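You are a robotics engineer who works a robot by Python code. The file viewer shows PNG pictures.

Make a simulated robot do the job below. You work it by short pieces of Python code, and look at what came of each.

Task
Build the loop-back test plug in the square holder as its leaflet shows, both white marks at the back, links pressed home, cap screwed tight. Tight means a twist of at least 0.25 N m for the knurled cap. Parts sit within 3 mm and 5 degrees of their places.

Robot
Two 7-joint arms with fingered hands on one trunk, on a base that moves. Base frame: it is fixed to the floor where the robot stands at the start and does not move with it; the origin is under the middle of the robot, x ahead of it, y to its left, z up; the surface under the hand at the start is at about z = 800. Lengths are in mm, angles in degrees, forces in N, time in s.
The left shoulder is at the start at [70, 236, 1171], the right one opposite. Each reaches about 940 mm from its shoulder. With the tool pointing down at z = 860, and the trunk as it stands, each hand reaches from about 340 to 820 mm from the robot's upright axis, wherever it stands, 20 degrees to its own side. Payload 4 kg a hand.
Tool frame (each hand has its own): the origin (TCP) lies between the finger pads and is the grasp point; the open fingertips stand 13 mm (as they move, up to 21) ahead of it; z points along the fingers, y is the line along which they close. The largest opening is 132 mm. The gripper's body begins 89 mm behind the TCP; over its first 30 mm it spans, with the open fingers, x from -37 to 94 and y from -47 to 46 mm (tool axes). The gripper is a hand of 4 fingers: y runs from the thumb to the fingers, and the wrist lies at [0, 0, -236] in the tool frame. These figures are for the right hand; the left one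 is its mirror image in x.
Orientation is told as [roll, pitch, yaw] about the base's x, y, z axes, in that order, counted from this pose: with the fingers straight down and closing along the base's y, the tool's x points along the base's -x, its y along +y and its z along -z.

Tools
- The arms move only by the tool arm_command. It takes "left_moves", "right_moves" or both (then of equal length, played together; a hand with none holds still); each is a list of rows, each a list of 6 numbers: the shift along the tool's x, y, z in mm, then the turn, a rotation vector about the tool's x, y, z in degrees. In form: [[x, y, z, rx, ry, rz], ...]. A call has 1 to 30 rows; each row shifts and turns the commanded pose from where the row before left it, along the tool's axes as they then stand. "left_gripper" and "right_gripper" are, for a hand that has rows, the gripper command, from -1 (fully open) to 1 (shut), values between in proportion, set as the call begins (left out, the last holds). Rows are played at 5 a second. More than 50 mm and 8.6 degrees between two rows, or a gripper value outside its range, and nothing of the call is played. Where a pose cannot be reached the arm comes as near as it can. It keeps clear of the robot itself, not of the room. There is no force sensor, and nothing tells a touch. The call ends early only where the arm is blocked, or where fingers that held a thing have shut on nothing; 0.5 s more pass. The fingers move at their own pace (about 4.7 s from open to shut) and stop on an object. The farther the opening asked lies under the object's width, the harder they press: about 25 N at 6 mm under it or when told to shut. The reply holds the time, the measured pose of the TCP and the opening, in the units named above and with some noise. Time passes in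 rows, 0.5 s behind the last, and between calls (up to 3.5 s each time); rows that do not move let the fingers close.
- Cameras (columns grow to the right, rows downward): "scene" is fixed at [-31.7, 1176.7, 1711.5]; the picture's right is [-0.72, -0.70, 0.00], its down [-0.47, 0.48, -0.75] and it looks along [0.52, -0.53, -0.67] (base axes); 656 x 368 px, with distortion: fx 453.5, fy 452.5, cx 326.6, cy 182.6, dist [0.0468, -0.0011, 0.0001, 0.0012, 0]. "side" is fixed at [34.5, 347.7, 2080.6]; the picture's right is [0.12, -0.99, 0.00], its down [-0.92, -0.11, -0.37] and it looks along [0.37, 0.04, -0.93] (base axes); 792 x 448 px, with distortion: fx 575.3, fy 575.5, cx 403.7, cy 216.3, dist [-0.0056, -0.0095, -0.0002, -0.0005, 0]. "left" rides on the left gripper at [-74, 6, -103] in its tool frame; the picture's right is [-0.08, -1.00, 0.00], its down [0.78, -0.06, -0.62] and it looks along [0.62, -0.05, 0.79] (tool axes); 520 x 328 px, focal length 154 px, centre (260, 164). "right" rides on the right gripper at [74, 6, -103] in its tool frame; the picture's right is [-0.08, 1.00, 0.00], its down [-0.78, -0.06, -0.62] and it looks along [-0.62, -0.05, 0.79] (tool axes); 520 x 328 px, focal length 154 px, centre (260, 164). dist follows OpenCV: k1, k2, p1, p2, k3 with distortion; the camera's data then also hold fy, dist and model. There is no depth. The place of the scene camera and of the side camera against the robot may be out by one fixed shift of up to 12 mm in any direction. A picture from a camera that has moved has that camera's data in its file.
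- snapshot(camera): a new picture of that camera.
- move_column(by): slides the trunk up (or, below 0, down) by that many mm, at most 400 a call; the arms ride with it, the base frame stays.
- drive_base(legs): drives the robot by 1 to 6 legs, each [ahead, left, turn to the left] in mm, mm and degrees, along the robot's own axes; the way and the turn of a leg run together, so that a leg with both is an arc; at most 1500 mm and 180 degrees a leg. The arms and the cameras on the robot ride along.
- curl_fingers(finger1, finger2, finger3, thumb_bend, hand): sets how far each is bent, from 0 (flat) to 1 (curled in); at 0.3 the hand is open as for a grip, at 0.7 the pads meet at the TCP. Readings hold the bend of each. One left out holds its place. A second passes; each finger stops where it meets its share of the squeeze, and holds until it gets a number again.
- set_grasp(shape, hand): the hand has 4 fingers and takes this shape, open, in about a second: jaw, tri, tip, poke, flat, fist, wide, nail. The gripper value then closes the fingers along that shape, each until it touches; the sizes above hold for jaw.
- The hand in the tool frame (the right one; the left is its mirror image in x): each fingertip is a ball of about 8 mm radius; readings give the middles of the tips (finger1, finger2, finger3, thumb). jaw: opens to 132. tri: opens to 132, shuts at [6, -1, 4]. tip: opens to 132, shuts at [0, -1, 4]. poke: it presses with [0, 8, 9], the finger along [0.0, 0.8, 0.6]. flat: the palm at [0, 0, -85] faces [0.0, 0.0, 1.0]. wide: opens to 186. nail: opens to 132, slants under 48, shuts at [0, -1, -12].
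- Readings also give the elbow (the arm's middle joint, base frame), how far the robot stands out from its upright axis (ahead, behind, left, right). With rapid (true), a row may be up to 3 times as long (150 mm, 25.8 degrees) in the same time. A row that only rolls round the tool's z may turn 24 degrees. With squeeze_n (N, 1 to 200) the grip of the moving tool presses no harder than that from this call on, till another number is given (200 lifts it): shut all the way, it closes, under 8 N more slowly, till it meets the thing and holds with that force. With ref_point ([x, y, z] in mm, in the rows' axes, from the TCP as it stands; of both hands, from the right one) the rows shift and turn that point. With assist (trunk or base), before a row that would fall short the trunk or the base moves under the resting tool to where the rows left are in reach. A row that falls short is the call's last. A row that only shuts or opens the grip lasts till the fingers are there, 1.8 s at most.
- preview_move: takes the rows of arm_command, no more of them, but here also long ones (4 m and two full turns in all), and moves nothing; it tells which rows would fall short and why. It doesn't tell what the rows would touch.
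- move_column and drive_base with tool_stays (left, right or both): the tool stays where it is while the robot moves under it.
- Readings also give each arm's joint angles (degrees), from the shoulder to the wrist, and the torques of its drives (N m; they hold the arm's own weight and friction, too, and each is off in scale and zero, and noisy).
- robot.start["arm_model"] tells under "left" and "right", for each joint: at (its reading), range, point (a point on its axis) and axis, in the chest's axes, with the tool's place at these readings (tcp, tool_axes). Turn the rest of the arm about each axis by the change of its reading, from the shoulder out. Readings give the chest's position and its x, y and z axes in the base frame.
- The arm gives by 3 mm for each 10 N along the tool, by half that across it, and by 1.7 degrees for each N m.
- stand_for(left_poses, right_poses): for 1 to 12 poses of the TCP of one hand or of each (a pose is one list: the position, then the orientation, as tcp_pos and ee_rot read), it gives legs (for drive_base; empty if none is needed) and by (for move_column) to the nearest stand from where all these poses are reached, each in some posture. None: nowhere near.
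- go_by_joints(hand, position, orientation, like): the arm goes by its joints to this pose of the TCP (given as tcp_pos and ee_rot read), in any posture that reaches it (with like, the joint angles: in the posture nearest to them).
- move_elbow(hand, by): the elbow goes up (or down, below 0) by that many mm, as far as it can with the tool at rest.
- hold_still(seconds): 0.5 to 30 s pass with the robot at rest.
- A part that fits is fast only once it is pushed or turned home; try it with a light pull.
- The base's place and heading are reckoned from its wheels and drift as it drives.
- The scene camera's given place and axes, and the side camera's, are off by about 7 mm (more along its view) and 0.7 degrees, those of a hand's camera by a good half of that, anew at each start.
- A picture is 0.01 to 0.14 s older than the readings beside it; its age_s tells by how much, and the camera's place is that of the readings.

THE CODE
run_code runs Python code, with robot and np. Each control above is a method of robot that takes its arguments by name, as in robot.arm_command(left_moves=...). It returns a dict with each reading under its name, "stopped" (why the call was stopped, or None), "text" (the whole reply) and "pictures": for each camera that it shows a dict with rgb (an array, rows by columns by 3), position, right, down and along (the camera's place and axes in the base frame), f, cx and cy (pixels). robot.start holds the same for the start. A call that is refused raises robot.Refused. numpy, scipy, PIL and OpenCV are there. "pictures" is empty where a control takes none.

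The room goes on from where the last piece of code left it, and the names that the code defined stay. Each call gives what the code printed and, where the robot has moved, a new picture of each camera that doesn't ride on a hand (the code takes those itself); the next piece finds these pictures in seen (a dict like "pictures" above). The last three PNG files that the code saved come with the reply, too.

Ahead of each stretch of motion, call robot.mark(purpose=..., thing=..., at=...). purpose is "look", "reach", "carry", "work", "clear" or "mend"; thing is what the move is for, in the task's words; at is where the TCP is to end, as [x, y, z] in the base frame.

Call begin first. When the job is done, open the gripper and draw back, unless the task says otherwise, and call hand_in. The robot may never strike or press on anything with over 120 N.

Request:
begin()

```text
The code runs in /workdir/runs/start0.
time: 0.0
left_tcp_pos: [321.6, 459.0, 1120.9]
left_ee_rot: [-0.1, 0.0, 0.0]
left_finger_gap: 131.6
left_shape: jaw
left_bend: [0.3, 0.3, 0.3, 0.3]
left_fingertips: [[-22.2, 73.9, 4.8], [0.3, 73.5, 4.9], [22.8, 73.7, 5.4], [-0.3, -75.9, 4.2]]
left_joint angles: [18.5, 136.5, -2.7, 120.7, -80.9, 47.4, -154.3]
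left_joint torques: [5.35, 17.95, 7.85, -4.38, -0.01, -0.06, 0.01]
left_elbow: [20.8, 477.3, 1416.4]
right_tcp_pos: [560.5, 14.1, 1124.9]
right_ee_rot: [-0.1, 0.1, 0.0]
right_finger_gap: 131.9
right_shape: jaw
right_bend: [0.3, 0.3, 0.3, 0.3]
right_fingertips: [[23.4, 74.2, 5.2], [-0.7, 74.8, 4.5], [-23.3, 74.3, 5.6], [0.1, -75.5, 3.7]]
right_joint angles: [134.6, -5.1, -119.7, 64.3, -83.7, 53.7, 60.3]
right_joint torques: [12.43, 6.11, 6.16, -6.42, 0.21, -0.02, -0.08]
right_elbow: [326.2, -177.3, 1402.8]
trunk travel left (down, up): [-650.0, 290.0]
robot x, y, heading: [0.2, -0.5, -0.2]
stands out: [614.0, 288.0, 559.0, 296.0]
chest position: [2.2, 2.6, 1170.3]
chest axes: [[1.0, 0.0, -0.0026], [0.0, 1.0, -0.0018], [0.0026, 0.0018, 1.0]]
at 0 s; pictures: scene, side
```

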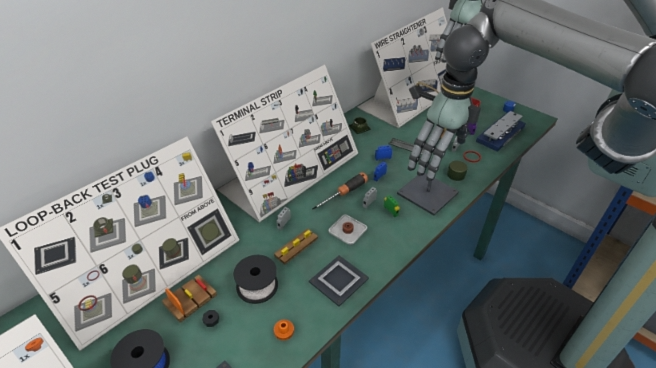

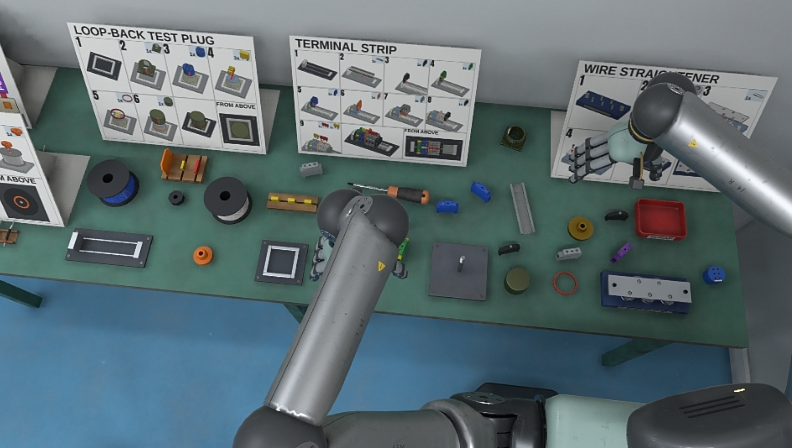

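```python
from PIL import Image
import cv2, json
print(robot.start.keys())
print(robot.start['arm_model'])
def snap(c):
    r=robot.snapshot(camera=c); return r['pictures'][c]
def crop(p,box,s,name):
    a=p['rgb'] if isinstance(p,dict) else p
    im=Image.fromarray(a).crop(box); im=im.resize((int(im.width*s),int(im.height*s)),Image.LANCZOS); im.save(name)
P={c:snap(c) for c in ['scene','side','left','right']}
for c in P: print(c,{k:v for k,v in P[c].items() if k!='rgb'})
crop(P['scene'],(0,120,260,360),5,'a.png')
crop(P['side'],(60,10,290,170),6,'b.png')
crop(P['left'],(0,0,520,328),3,'c.png')
```

```text
dict_keys(['stopped', 'text', 'time', 'left_tcp_pos', 'left_ee_rot', 'left_finger_gap', 'left_shape', 'left_bend', 'left_fingertips', 'left_joint angles', 'left_joint torques', 'left_elbow', 'right_tcp_pos', 'right_ee_rot', 'right_finger_gap', 'right_shape', 'right_bend', 'right_fingertips', 'right_joint angles', 'right_joint torques', 'right_elbow', 'trunk travel left (down, up)', 'robot x, y, heading', 'stands out', 'chest position', 'chest axes', 'pictures', 'arm_model'])
{'left': {'at': [18.5, 136.46, -2.68, 120.72, -80.93, 47.43, -154.33], 'range': [[-66.0, 170.0], [-23.0, 147.0], [-147.0, 147.0], [2.0, 144.0], [-84.0, 84.0], [-115.0, 115.0], [-172.0, 172.0]], 'point': [[67.0, 160.1, 0.7], [67.0, 233.4, 0.9], [42.8, 305.0, 72.6], [16.5, 473.3, 249.0], [289.2, 402.0, 243.3], [314.4, 454.2, 190.4], [314.7, 454.3, 135.4]], 'axis': [[0.0, -1.0, -0.0018], [0.9475, -0.0006, 0.3197], [0.2318, -0.6876, -0.6881], [0.1757, 0.7253, -0.6656], [-0.2896, -0.6081, -0.7391], [-0.9014, 0.4329, -0.003], [-0.0044, -0.0022, 1.0]], 'slides': [False, False, False, False, False, False, False], 'tcp': [315.5, 454.7, -46.0], 'tool_axes': [[-1.0, -0.0003, -0.0044], [-0.0003, 1.0, 0.0022],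 [0.0044, 0.0022, -1.0]]}, 'right': {'at': [134.58, -5.13, -119.67, 64.34, -83.67, 53.68, 60.27], 'range': [[-66.0, 170.0], [-23.0, 147.0], [-147.0, 147.0], [2.0, 144.0], [-84.0, 84.0], [-115.0, 115.0], [-172.0, 172.0]], 'point': [[67.0, -164.4, 0.2], [67.0, -237.6, 0.0], [140.7, -228.4, 73.1], [321.9, -179.8, 230.8], [497.9, 40.4, 239.0], [552.9, 9.1, 192.7], [553.2, 9.2, 137.7]], 'axis': [[0.0, -1.0, -0.0018], [0.7037, 0.0013, -0.7105], [0.7076, 0.0882, 0.7011], [-0.643, 0.4919, 0.5871], [0.5109, -0.2956, 0.8072], [0.4962, 0.8682, 0.0039], [0.0041, 0.0021, -1.0]], 'slides': [False, False, False, False, False, False, False], 'tcp': [553.9, 9.6, -43.6], 'tool_axes': [[-1.0, 0.0003, -0.0041], [0.0002, 1.0, 0.0021], [0.0041, 0.0021, -1.0]]}}
scene {'position': array([ -31.7, 1176.7, 1711.5]), 'right': array([-0.7158, -0.6984,  0.    ]), 'down': array([-0.465 ,  0.4766, -0.746 ]), 'along': array([ 0.521 , -0.534 , -0.6659]), 'f': 453.5, 'cx': 326.6, 'cy': 182.6, 'fy': 452.5, 'dist': array([ 0.0468, -0.0011,  0.0001,  0.0012,  0.    ]), 'model': 'radial', 'age_s': 0.113}
side {'position': array([  34.5,  347.7, 2080.6]), 'right': array([ 0.1153, -0.9933,  0.    ]), 'down': array([-0.9215, -0.1069, -0.3733]), 'along': array([ 0.3708,  0.043 , -0.9277]), 'f': 575.3, 'cx': 403.7, 'cy': 216.3, 'fy': 575.5, 'dist': array([-0.0056, -0.0095, -0.0002, -0.0005,  0.    ]), 'model': 'radial', 'age_s': 0.095}
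left {'position': array([ 397.8,  464. , 1223.7]), 'right': array([ 0.0773, -0.997 ,  0.0011]), 'down': array([-0.7848, -0.0602,  0.6169]), 'along': array([-0.615 , -0.0485, -0.787 ]), 'f': 153.7, 'cx': 260.0, 'cy': 164.0, 'age_s': 0.093}
right {'position': array([ 484.3,   19.1, 1227. ]), 'right': array([ 0.0782,  0.997 , -0.0014]), 'down': array([ 0.7844, -0.0606,  0.6172]), 'along': array([ 0.6153, -0.0493, -0.7868]), 'f': 153.7, 'cx': 260.0, 'cy': 164.0, 'age_s': 0.122}
at 0 s; pictures: a.png, b.png, c.png
```

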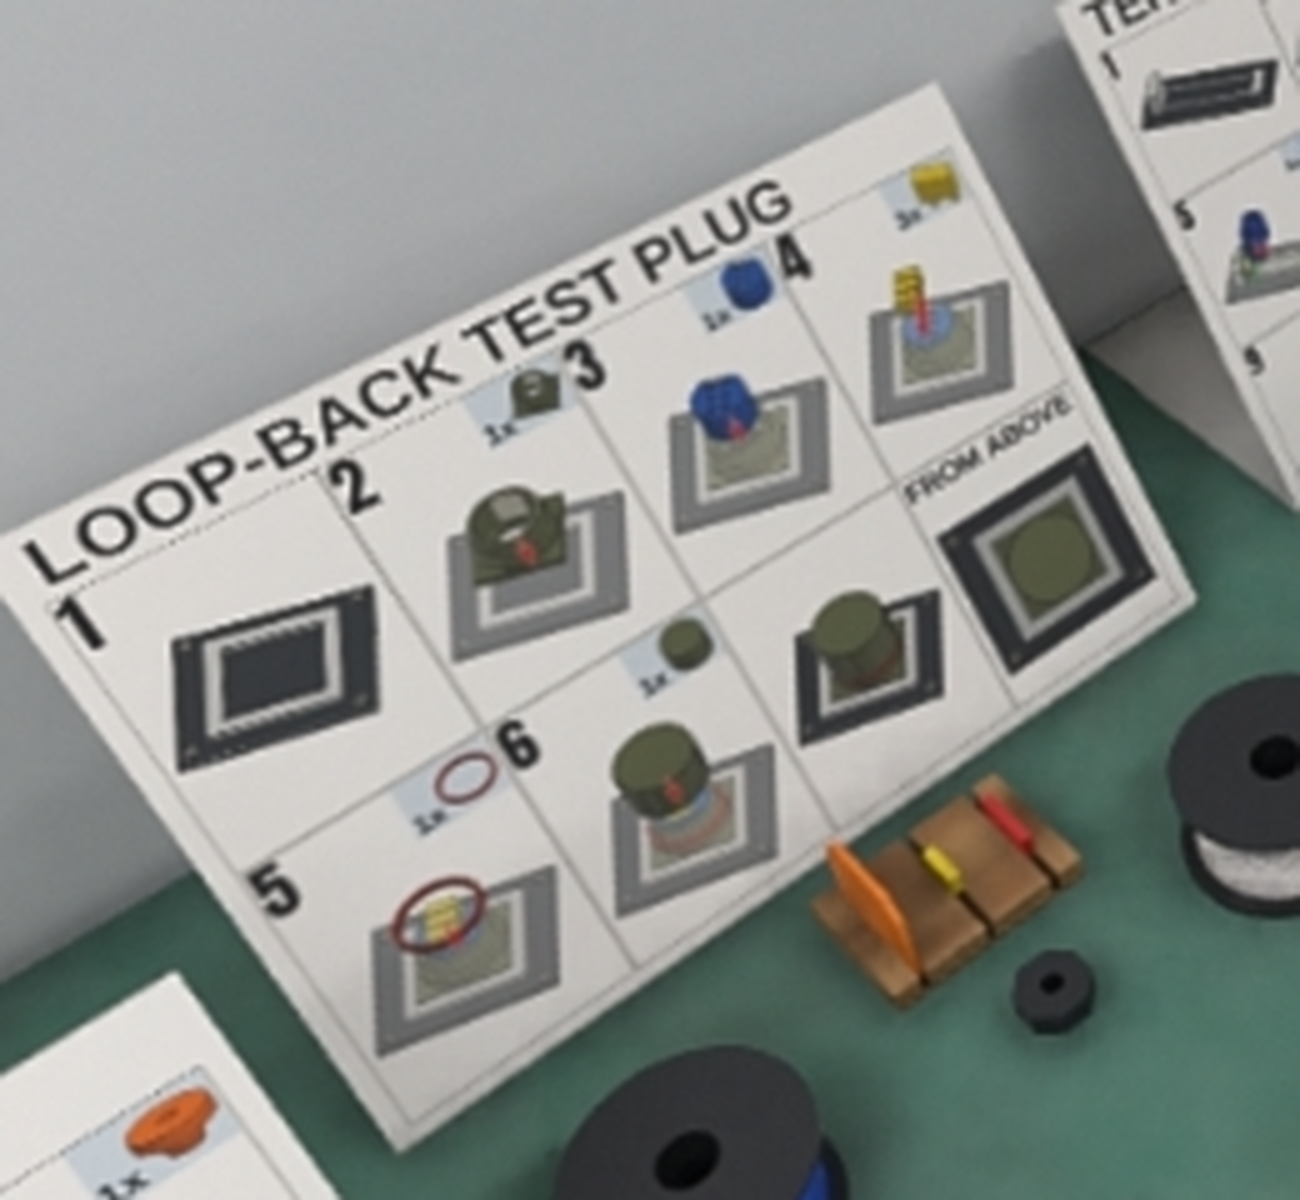

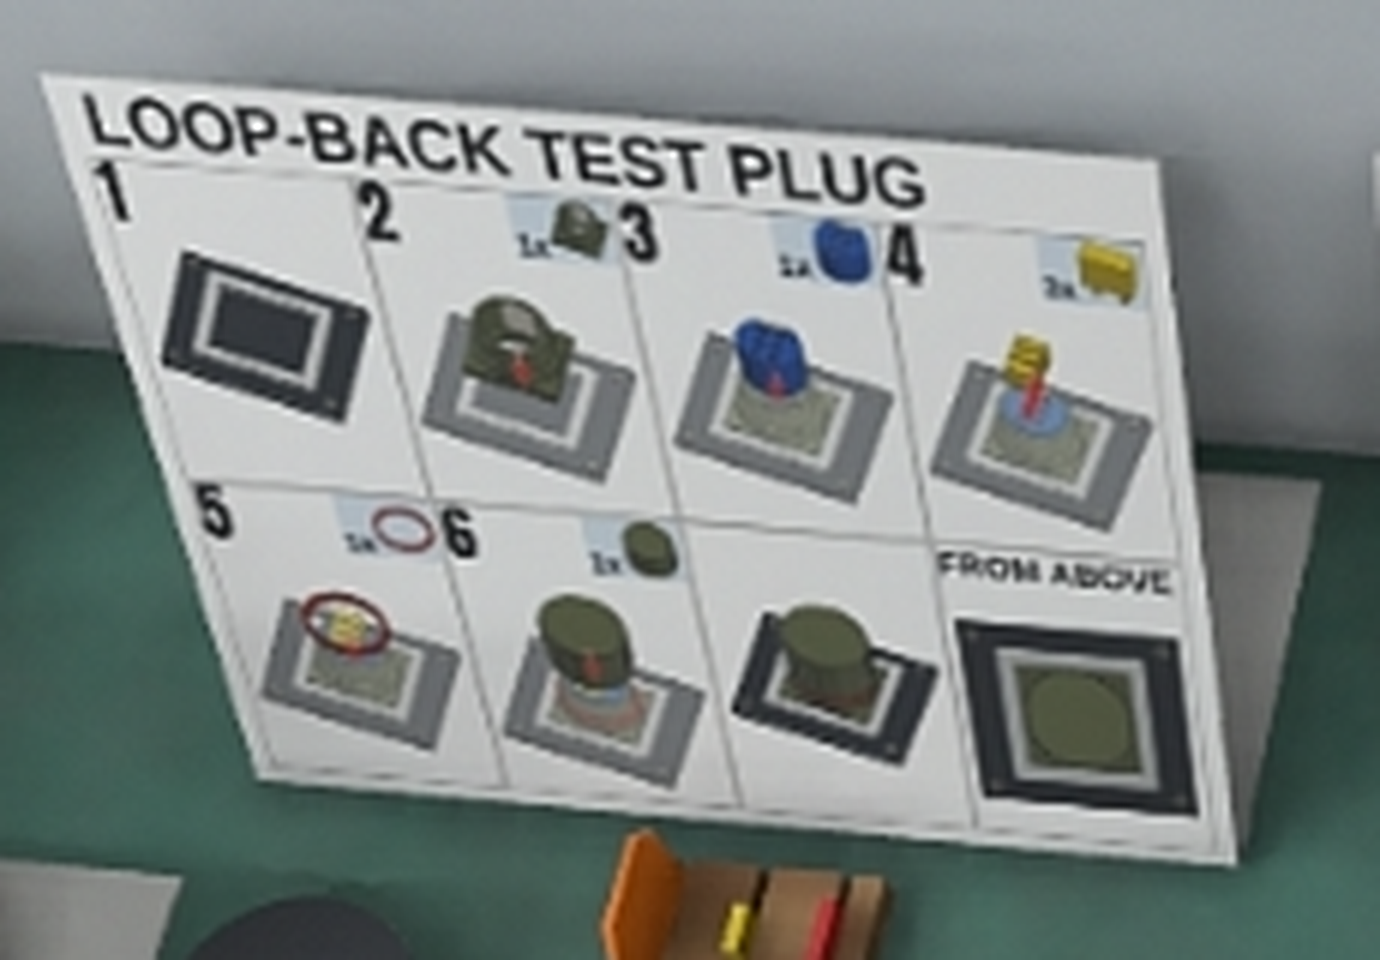

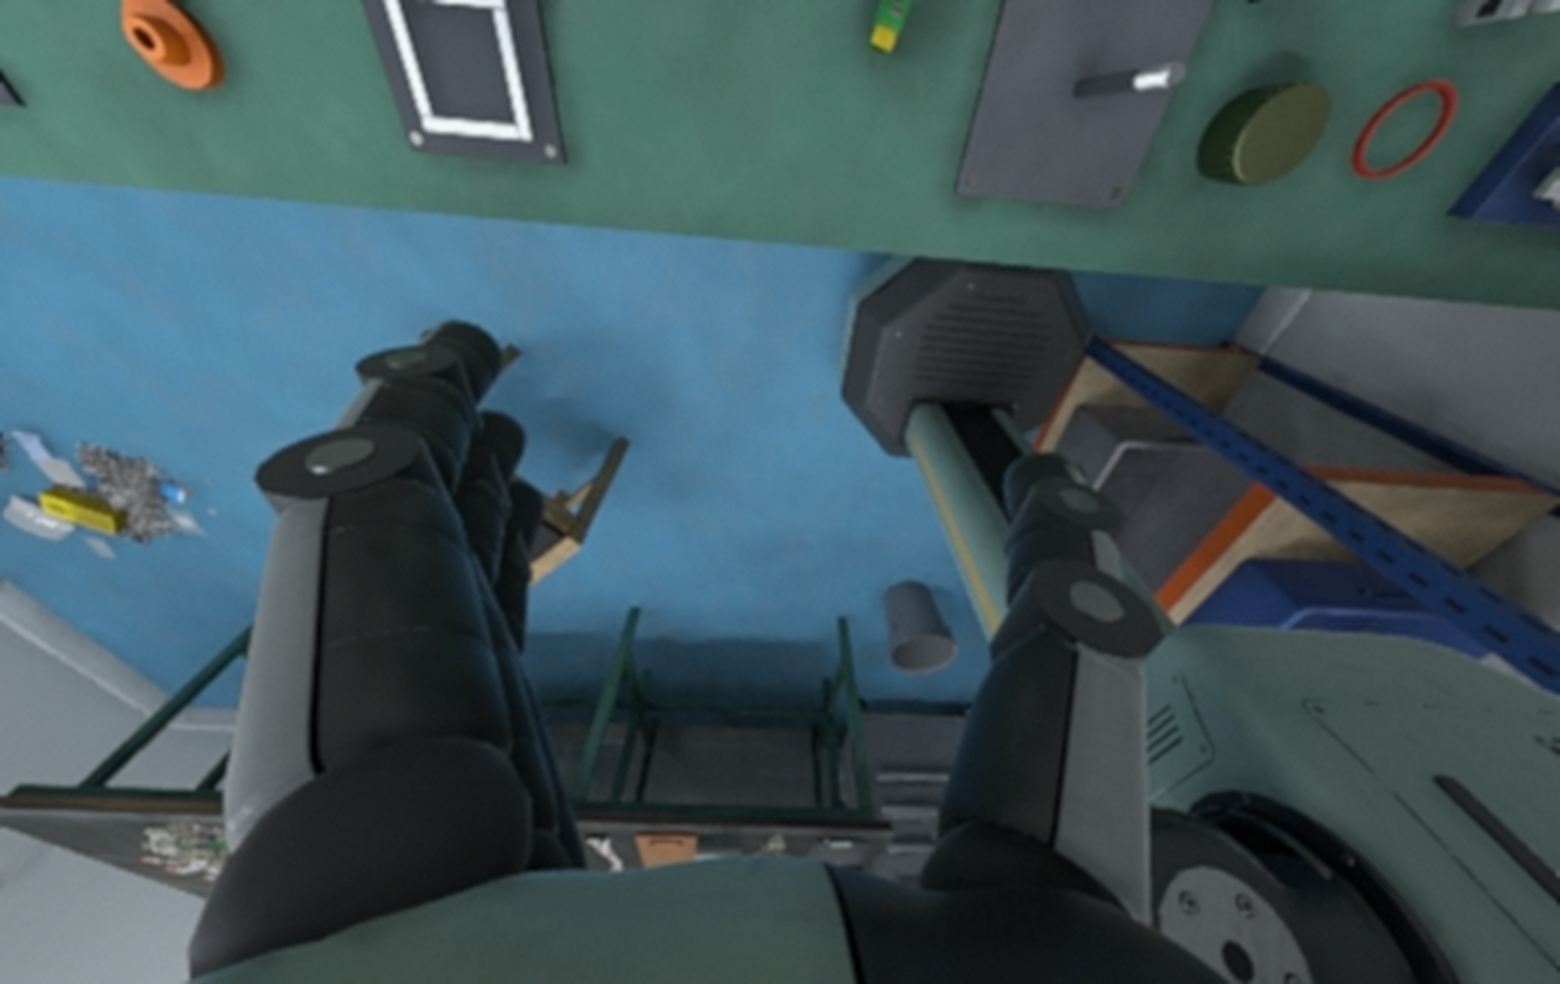

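```python
crop(P['side'],(230,140,460,310),6,'a.png')
crop(P['side'],(460,110,750,330),5,'b.png')
crop(P['right'],(0,0,520,328),3,'c.png')
```

```text
at 0 s; pictures: a.png, b.png, c.png
```

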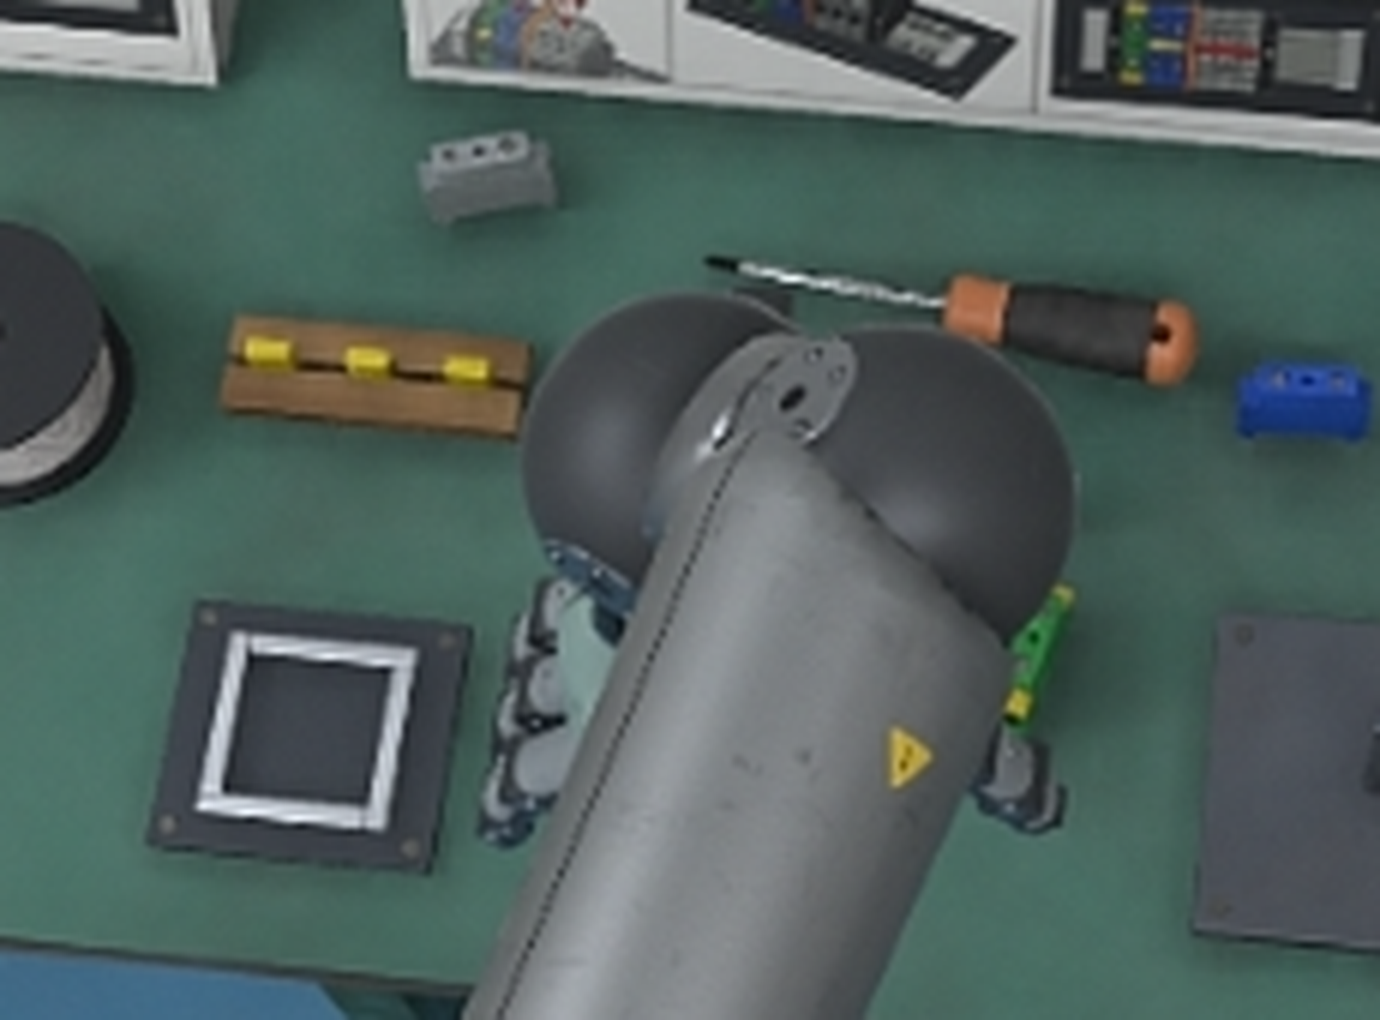

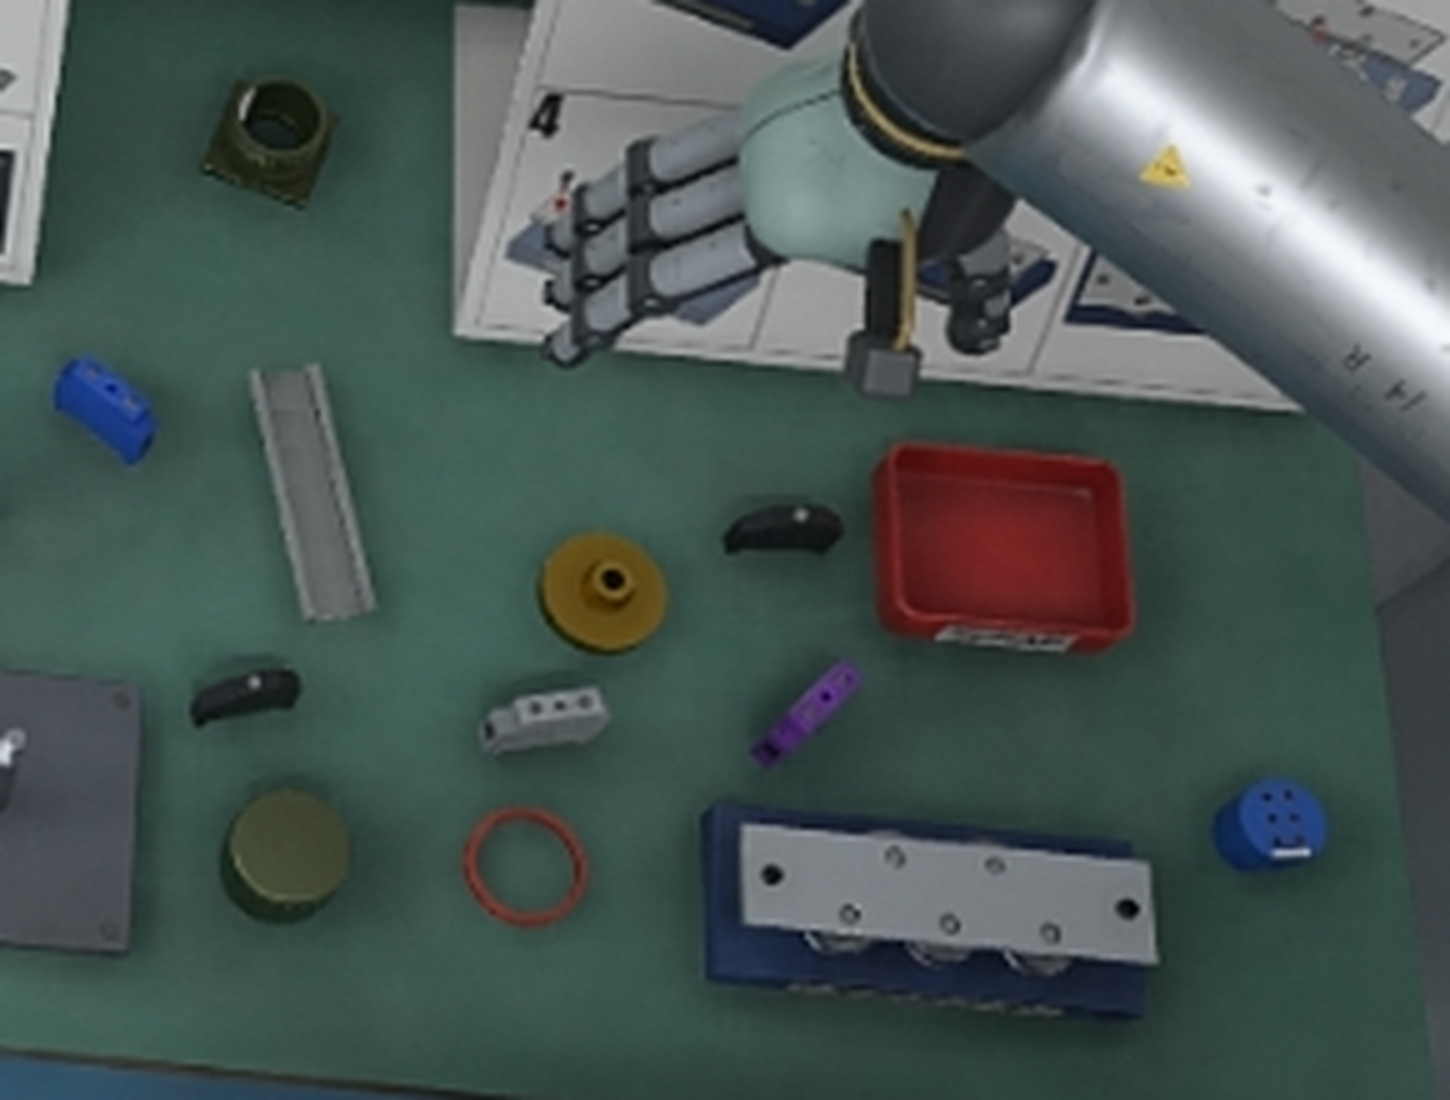

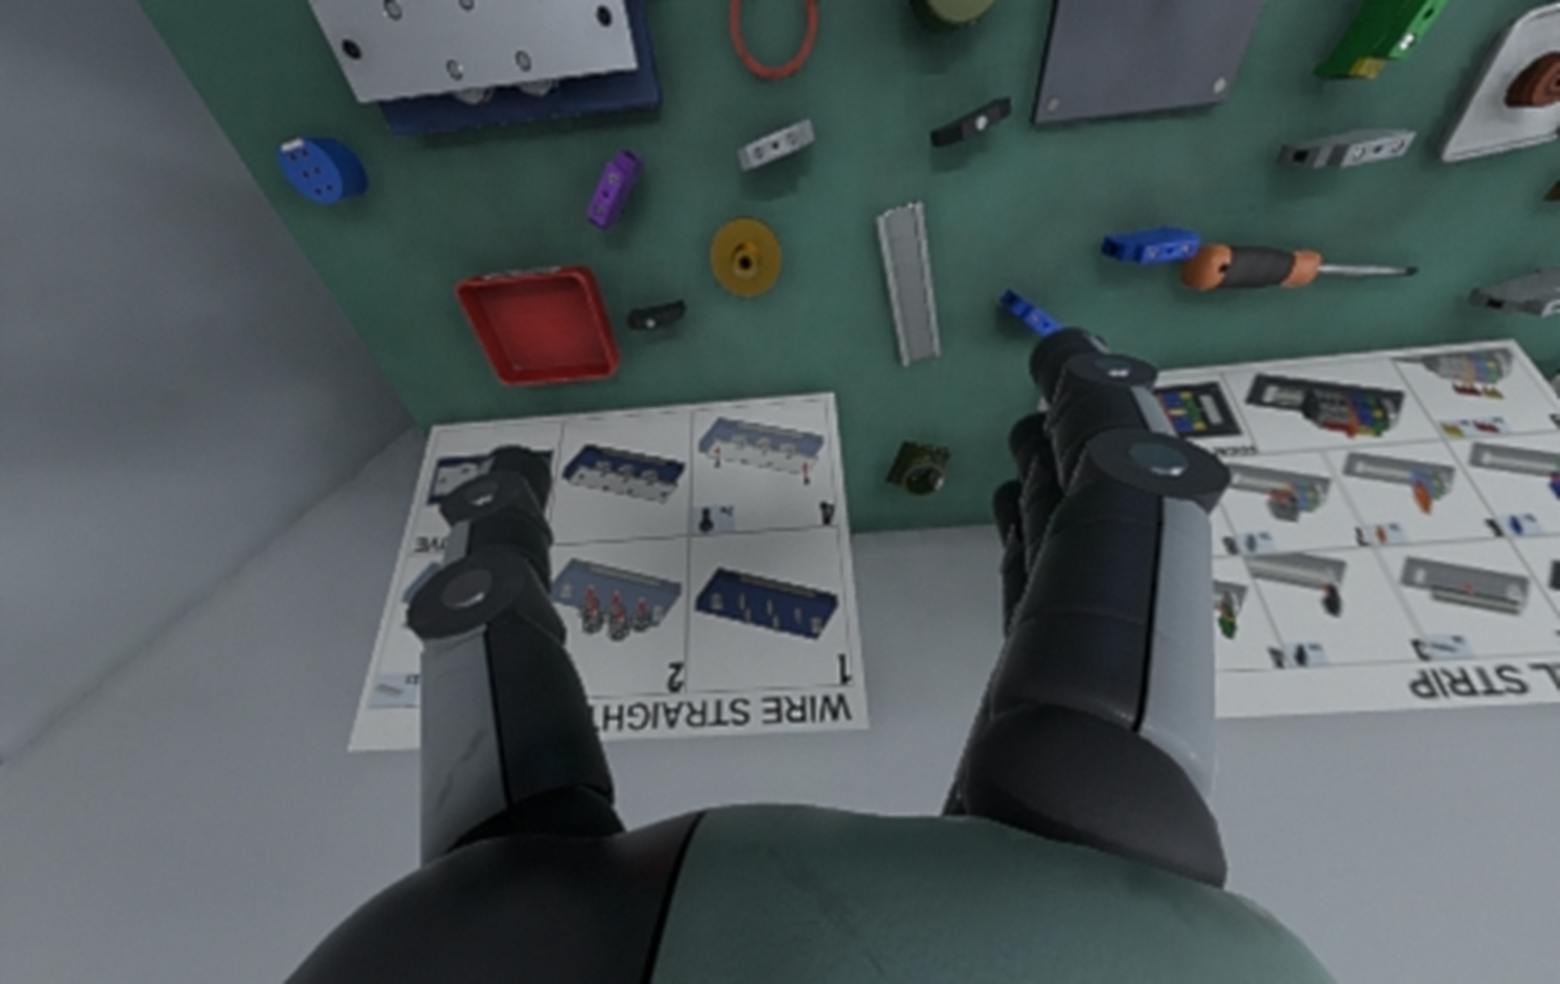

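```python
from scipy.spatial.transform import Rotation as Rot
from scipy.optimize import least_squares
import time
def camR(p): return np.array([p['right'],p['down'],p['along']],float)
def ray(p,u,v):
    K=np.array([[p['f'],0,p['cx']],[0,p.get('fy',p['f']),p['cy']],[0,0,1]],float)
    d=np.array(p.get('dist',np.zeros(5)),float)
    x=cv2.undistortPoints(np.array([[[u,v]]],float),K,d)[0,0]
    r=camR(p).T@np.array([x[0],x[1],1]); return r/np.linalg.norm(r)
def hit(p,u,v,z=800):
    r=ray(p,u,v); o=np.array(p['position'],float); return o+r*(z-o[2])/r[2]
def proj(p,X):
    X=np.atleast_2d(np.array(X,float)); c=(X-p['position'])@camR(p).T
    x=c[:,0]/c[:,2]; y=c[:,1]/c[:,2]
    k1,k2,p1,p2,k3=p.get('dist',np.zeros(5)); r2=x*x+y*y
    s=1+k1*r2+k2*r2*r2+k3*r2**3
    xd=x*s+2*p1*x*y+p2*(r2+2*x*x); yd=y*s+p1*(r2+2*y*y)+2*p2*x*y
    return np.stack([p['f']*xd+p['cx'],p.get('fy',p['f'])*yd+p['cy']],1)
def tri(obs):
    A=np.zeros((3,3));b=np.zeros(3)
    for p,u,v in obs:
        r=ray(p,u,v);M=np.eye(3)-np.outer(r,r);A+=M;b+=M@p['position']
    X=np.linalg.solve(A,b)
    return X,[np.round(proj(p,X)[0]-[u,v],1) for p,u,v in obs]
def avg(c,n=8):
    ps=[snap(c) for i in range(n)]
    p=dict(ps[-1]); p['f32']=np.mean([q['rgb'].astype(np.float32) for q in ps],0); p['rgb']=np.clip(p['f32']+.5,0,255).astype(np.uint8)
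    for k in ['position','right','down','along']: p[k]=np.mean([q[k] for q in ps],0)
    return p
t=time.time()
P0={c:avg(c,12) for c in P}
print(time.time()-t, robot.snapshot(camera='side')['text'])
from PIL import ImageDraw
def zoom(p,box,s,name=None,grid=10,gain=1,gamma=1,lines=None):
    a=p.get('f32',p['rgb']).astype(np.float32)
    a=np.clip(255*(np.clip(a*gain,0,255)/255)**gamma,0,255)
    x0,y0,x1,y1=box
    # output pixel (i) centre <-> source coordinate x0+i/s  (pixel-centre coords)
    M=np.array([[s,0,-x0*s],[0,s,-y0*s]],float)
    o=cv2.warpAffine(a,M,(int((x1-x0)*s),int((y1-y0)*s)),flags=cv2.INTER_CUBIC)
    im=Image.fromarray(np.clip(o,0,255).astype(np.uint8)); d=ImageDraw.Draw(im)
    if grid:
        for x in range(int(np.ceil(x0/grid))*grid,x1,grid):
            d.line([((x-x0)*s,0),((x-x0)*s,8)],fill=(255,255,0)); d.text(((x-x0)*s+2,8),str(x),fill=(255,255,0))
        for y in range(int(np.ceil(y0/grid))*grid,y1,grid):
            d.line([(0,(y-y0)*s),(8,(y-y0)*s)],fill=(255,255,0)); d.text((10,(y-y0)*s-4),str(y),fill=(255,255,0))
    if lines:
        for L in lines:
            uv=proj(p,L); pts=[((u-x0)*s,(v-y0)*s) for u,v in uv]
            if len(pts)==1:
                u,v=pts[0]; d.line([(u-4,v),(u+4,v)],fill=(255,0,255)); d.line([(u,v-4),(u,v+4)],fill=(255,0,255))
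            else: d.line(pts,fill=(255,0,255))
    if name: im.save(name)
    return im
def tile(ims,name,cols=2):
    w=max(i.width for i in ims);h=max(i.height for i in ims);rows=(len(ims)+cols-1)//cols
    T=Image.new('RGB',(w*cols,h*rows))
    for k,i in enumerate(ims): T.paste(i,((k%cols)*w,(k//cols)*h))
    T.save(name)
S=P0['side'];C=P0['scene']
tile([zoom(S,(490,115,540,160),14,gain=1.5),zoom(S,(690,252,740,297),14),zoom(S,(250,235,314,290),11),zoom(S,(262,180,326,225),11)],'a.png')
tile([zoom(C,(335,100,385,145),14,gain=1.5),zoom(P0['right'],(280,135,330,180),14,gain=1.8),zoom(C,(305,250,372,310),10.4),zoom(C,(268,220,326,270),12)],'b.png')
tile([zoom(C,(120,160,180,230),12),zoom(C,(160,140,220,210),12),zoom(S,(120,40,180,100),12),zoom(S,(165,40,260,100),8)],'c.png')
for n,(u,v) in dict(shell=(514,139),insert=(712,276),holder=(281,262),link=(291,200),cap=(517,282),ring=(565,283)).items(): print(n,hit(S,u,v).round())
```

```text
13.175431966781616 taken
shell [789. 153. 800.]
insert [ 481. -318.  800.]
holder [400. 677. 800.]
link [557. 684. 800.]
cap [415. 130. 800.]
ring [425.  20. 800.]
at 0 s; pictures: a.png, b.png, c.png
```

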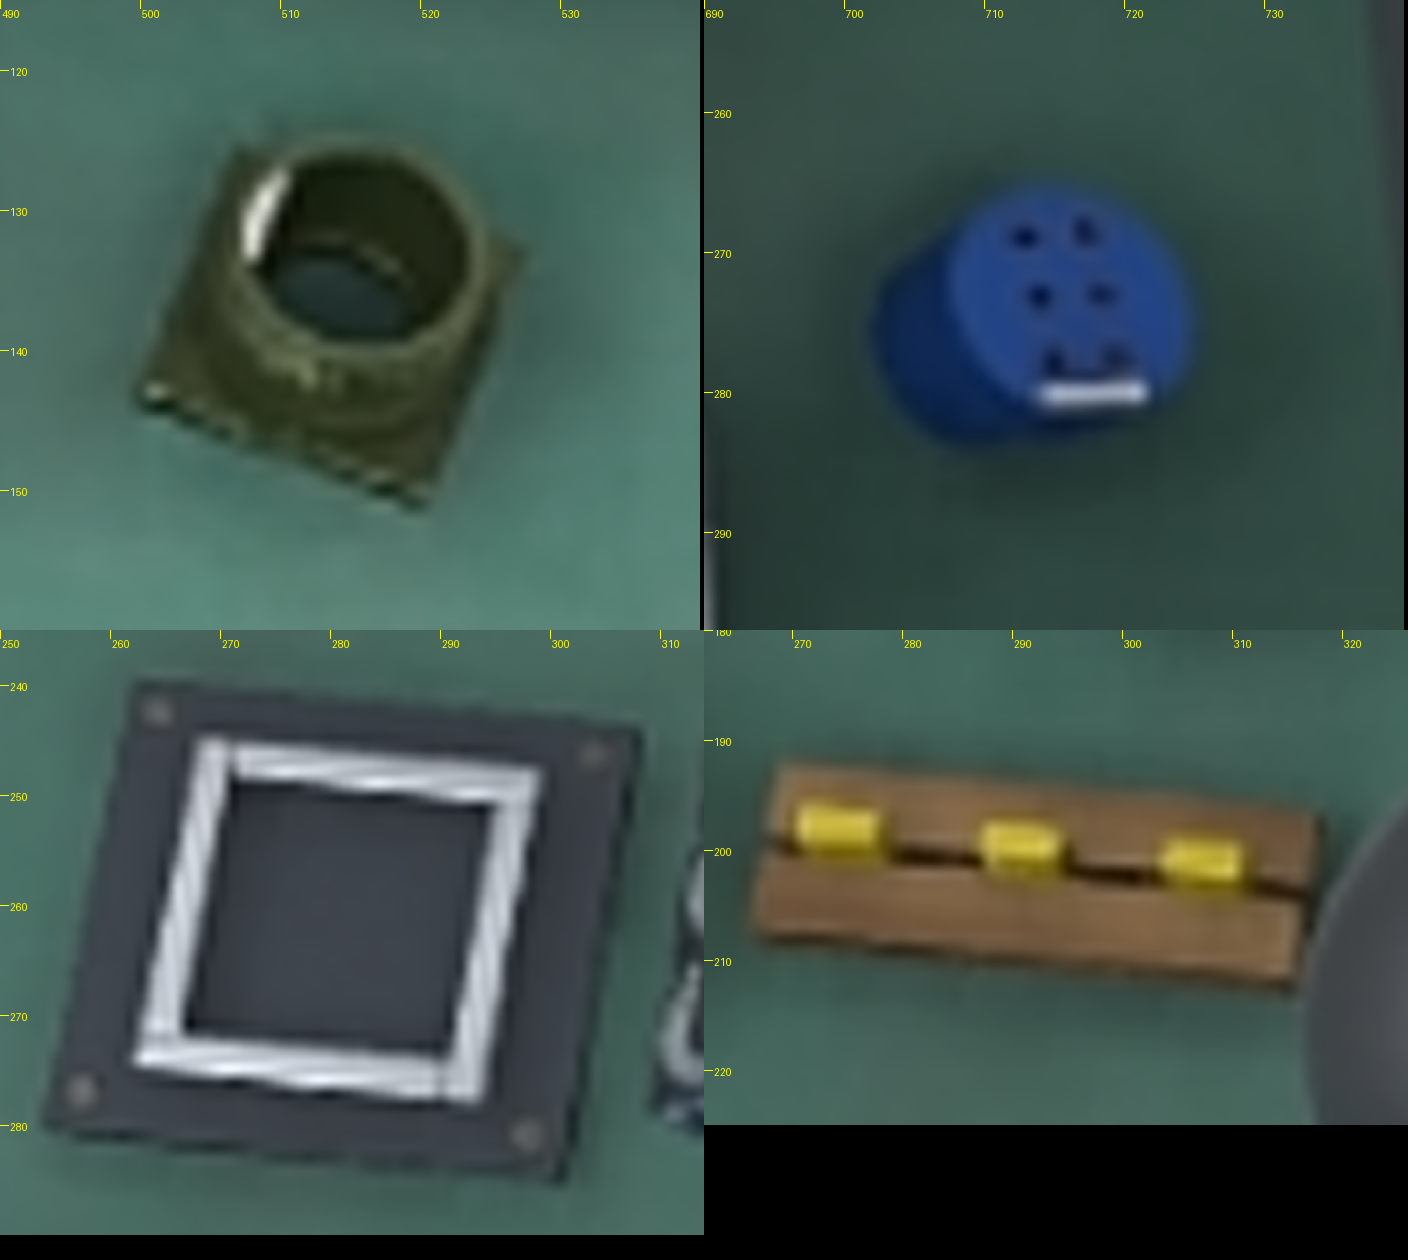

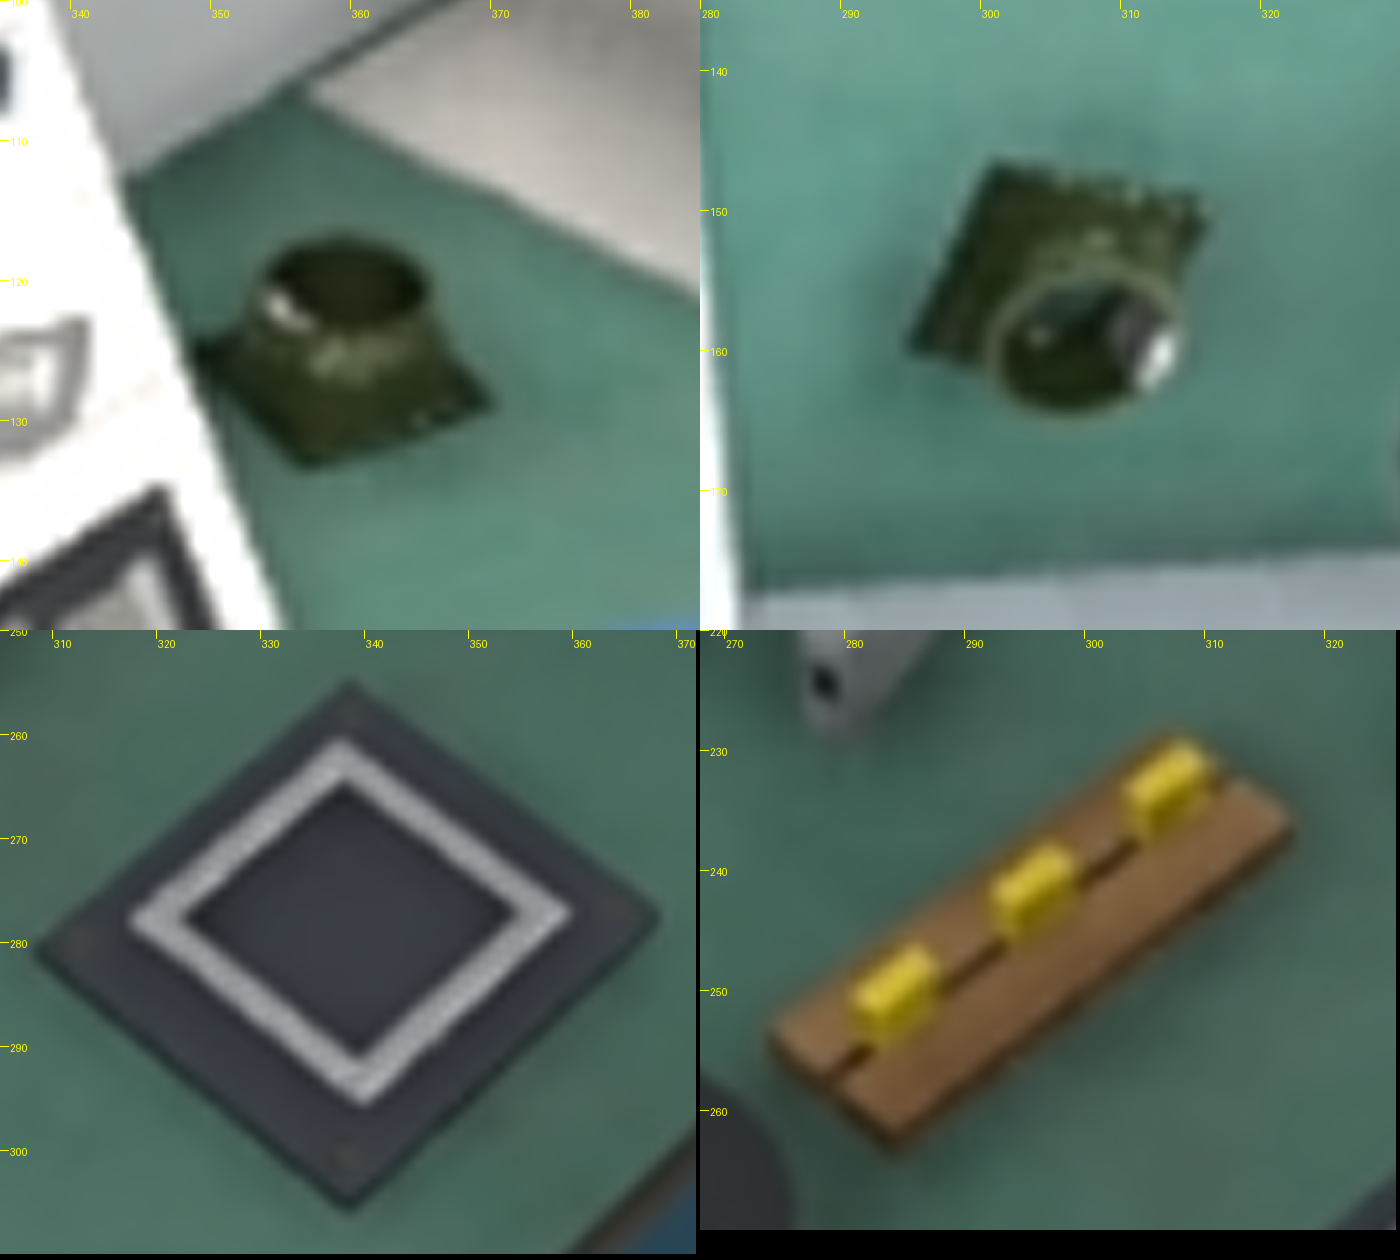

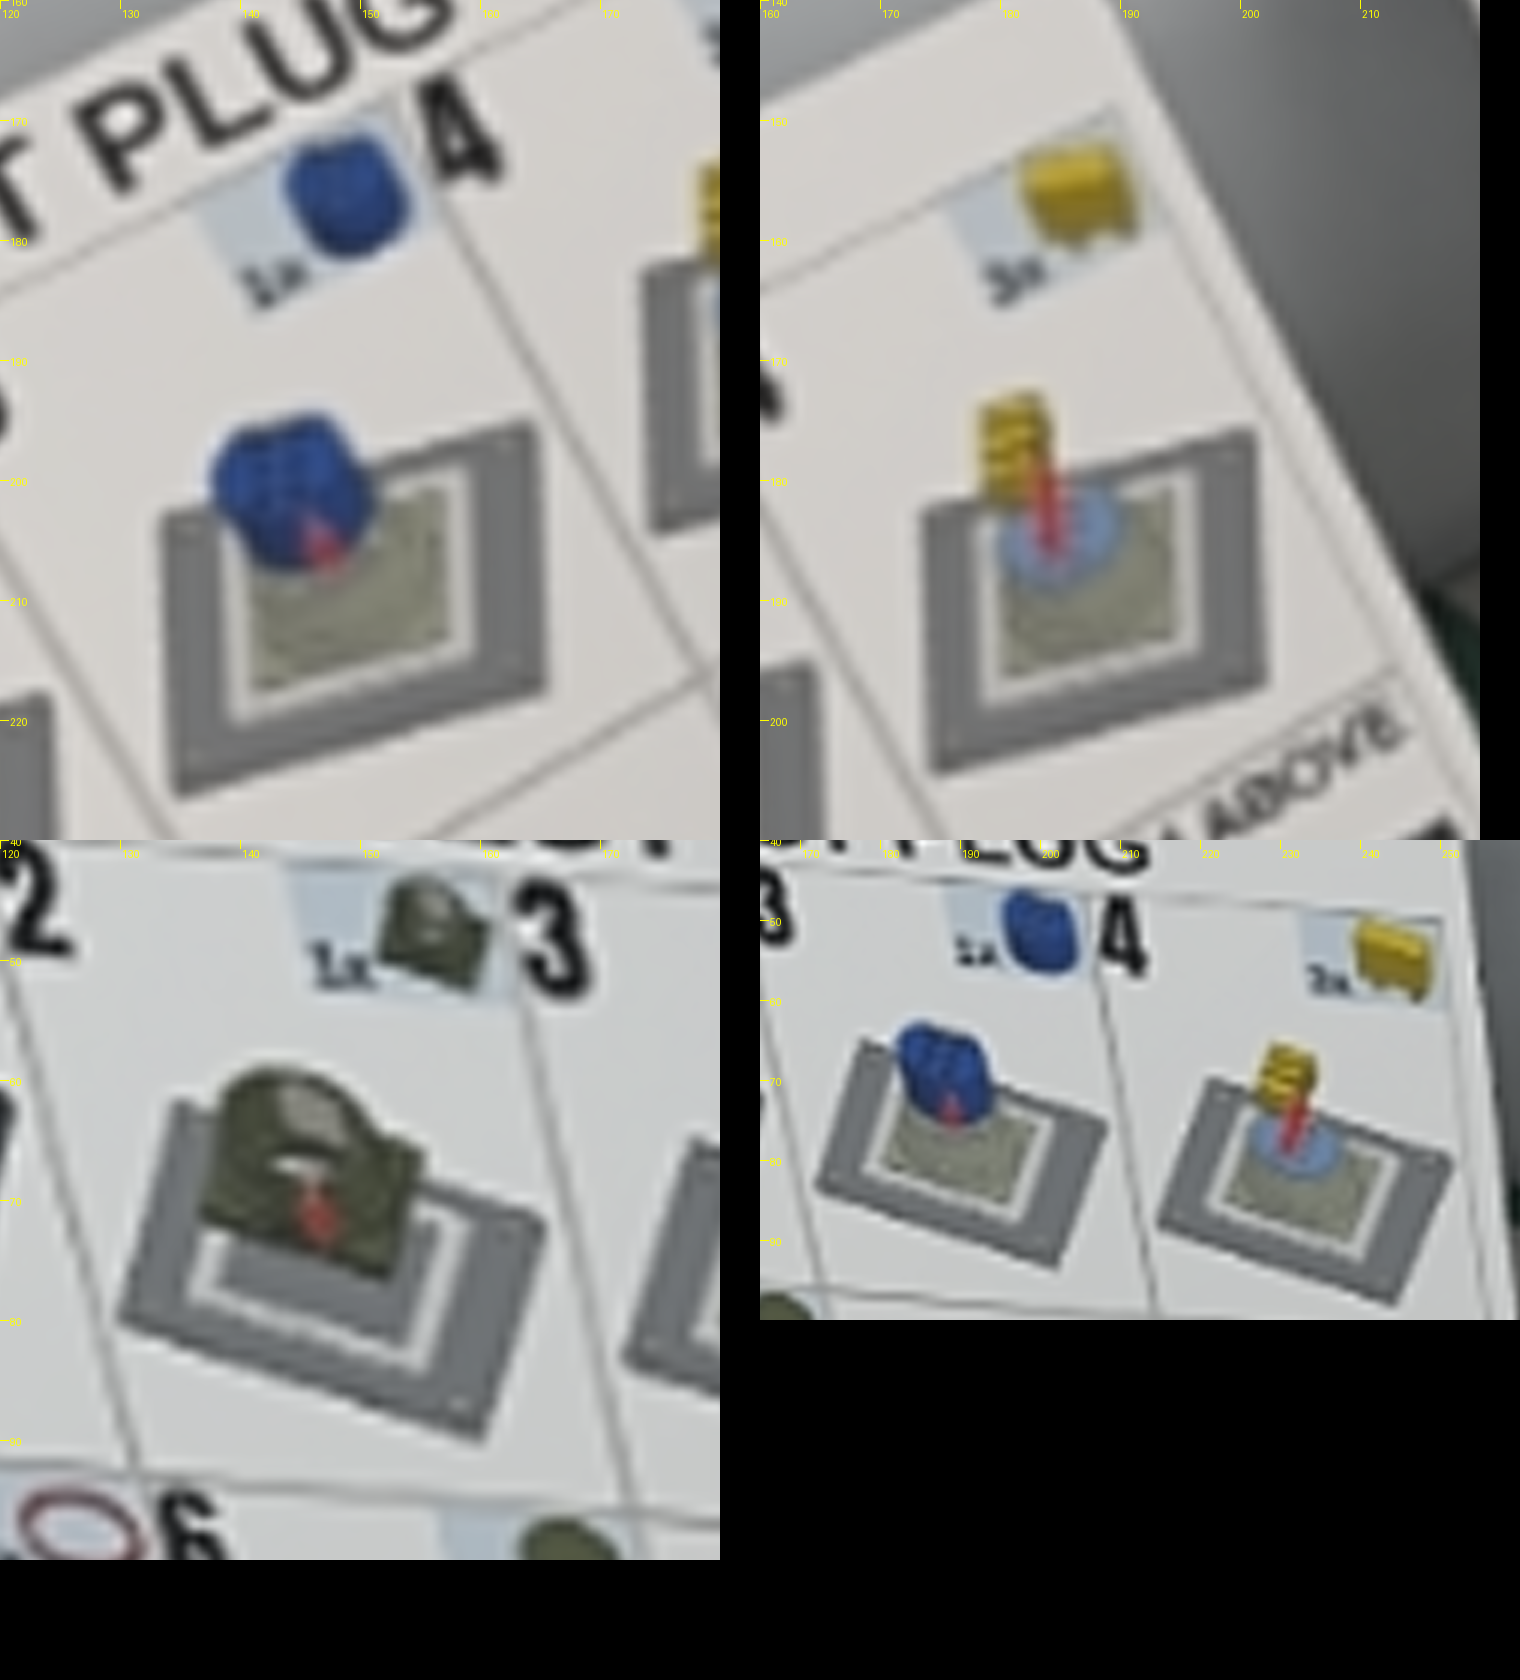

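```python
zoom(S,(270,20,620,220),4,'a.png',grid=20)
zoom(C,(190,0,560,240),4,'b.png',grid=20)
zoom(P0['right'],(80,0,520,270),3.4,'c.png',grid=20,gain=1.3)
for i in range(4):
    r=robot.snapshot(camera='left'); print(r.keys() if i==0 else '', r['pictures']['left']['position'],r['pictures']['left']['along'])
```

```text
dict_keys(['stopped', 'text', 'taken', 'pictures']) [ 397.8  464.  1223.7] [-0.615  -0.0485 -0.787 ]
 [ 397.8  464.  1223.7] [-0.615  -0.0485 -0.787 ]
 [ 397.8  464.  1223.7] [-0.615  -0.0485 -0.787 ]
 [ 397.8  464.  1223.7] [-0.615  -0.0485 -0.787 ]
at 0 s; pictures: a.png, b.png, c.png
```

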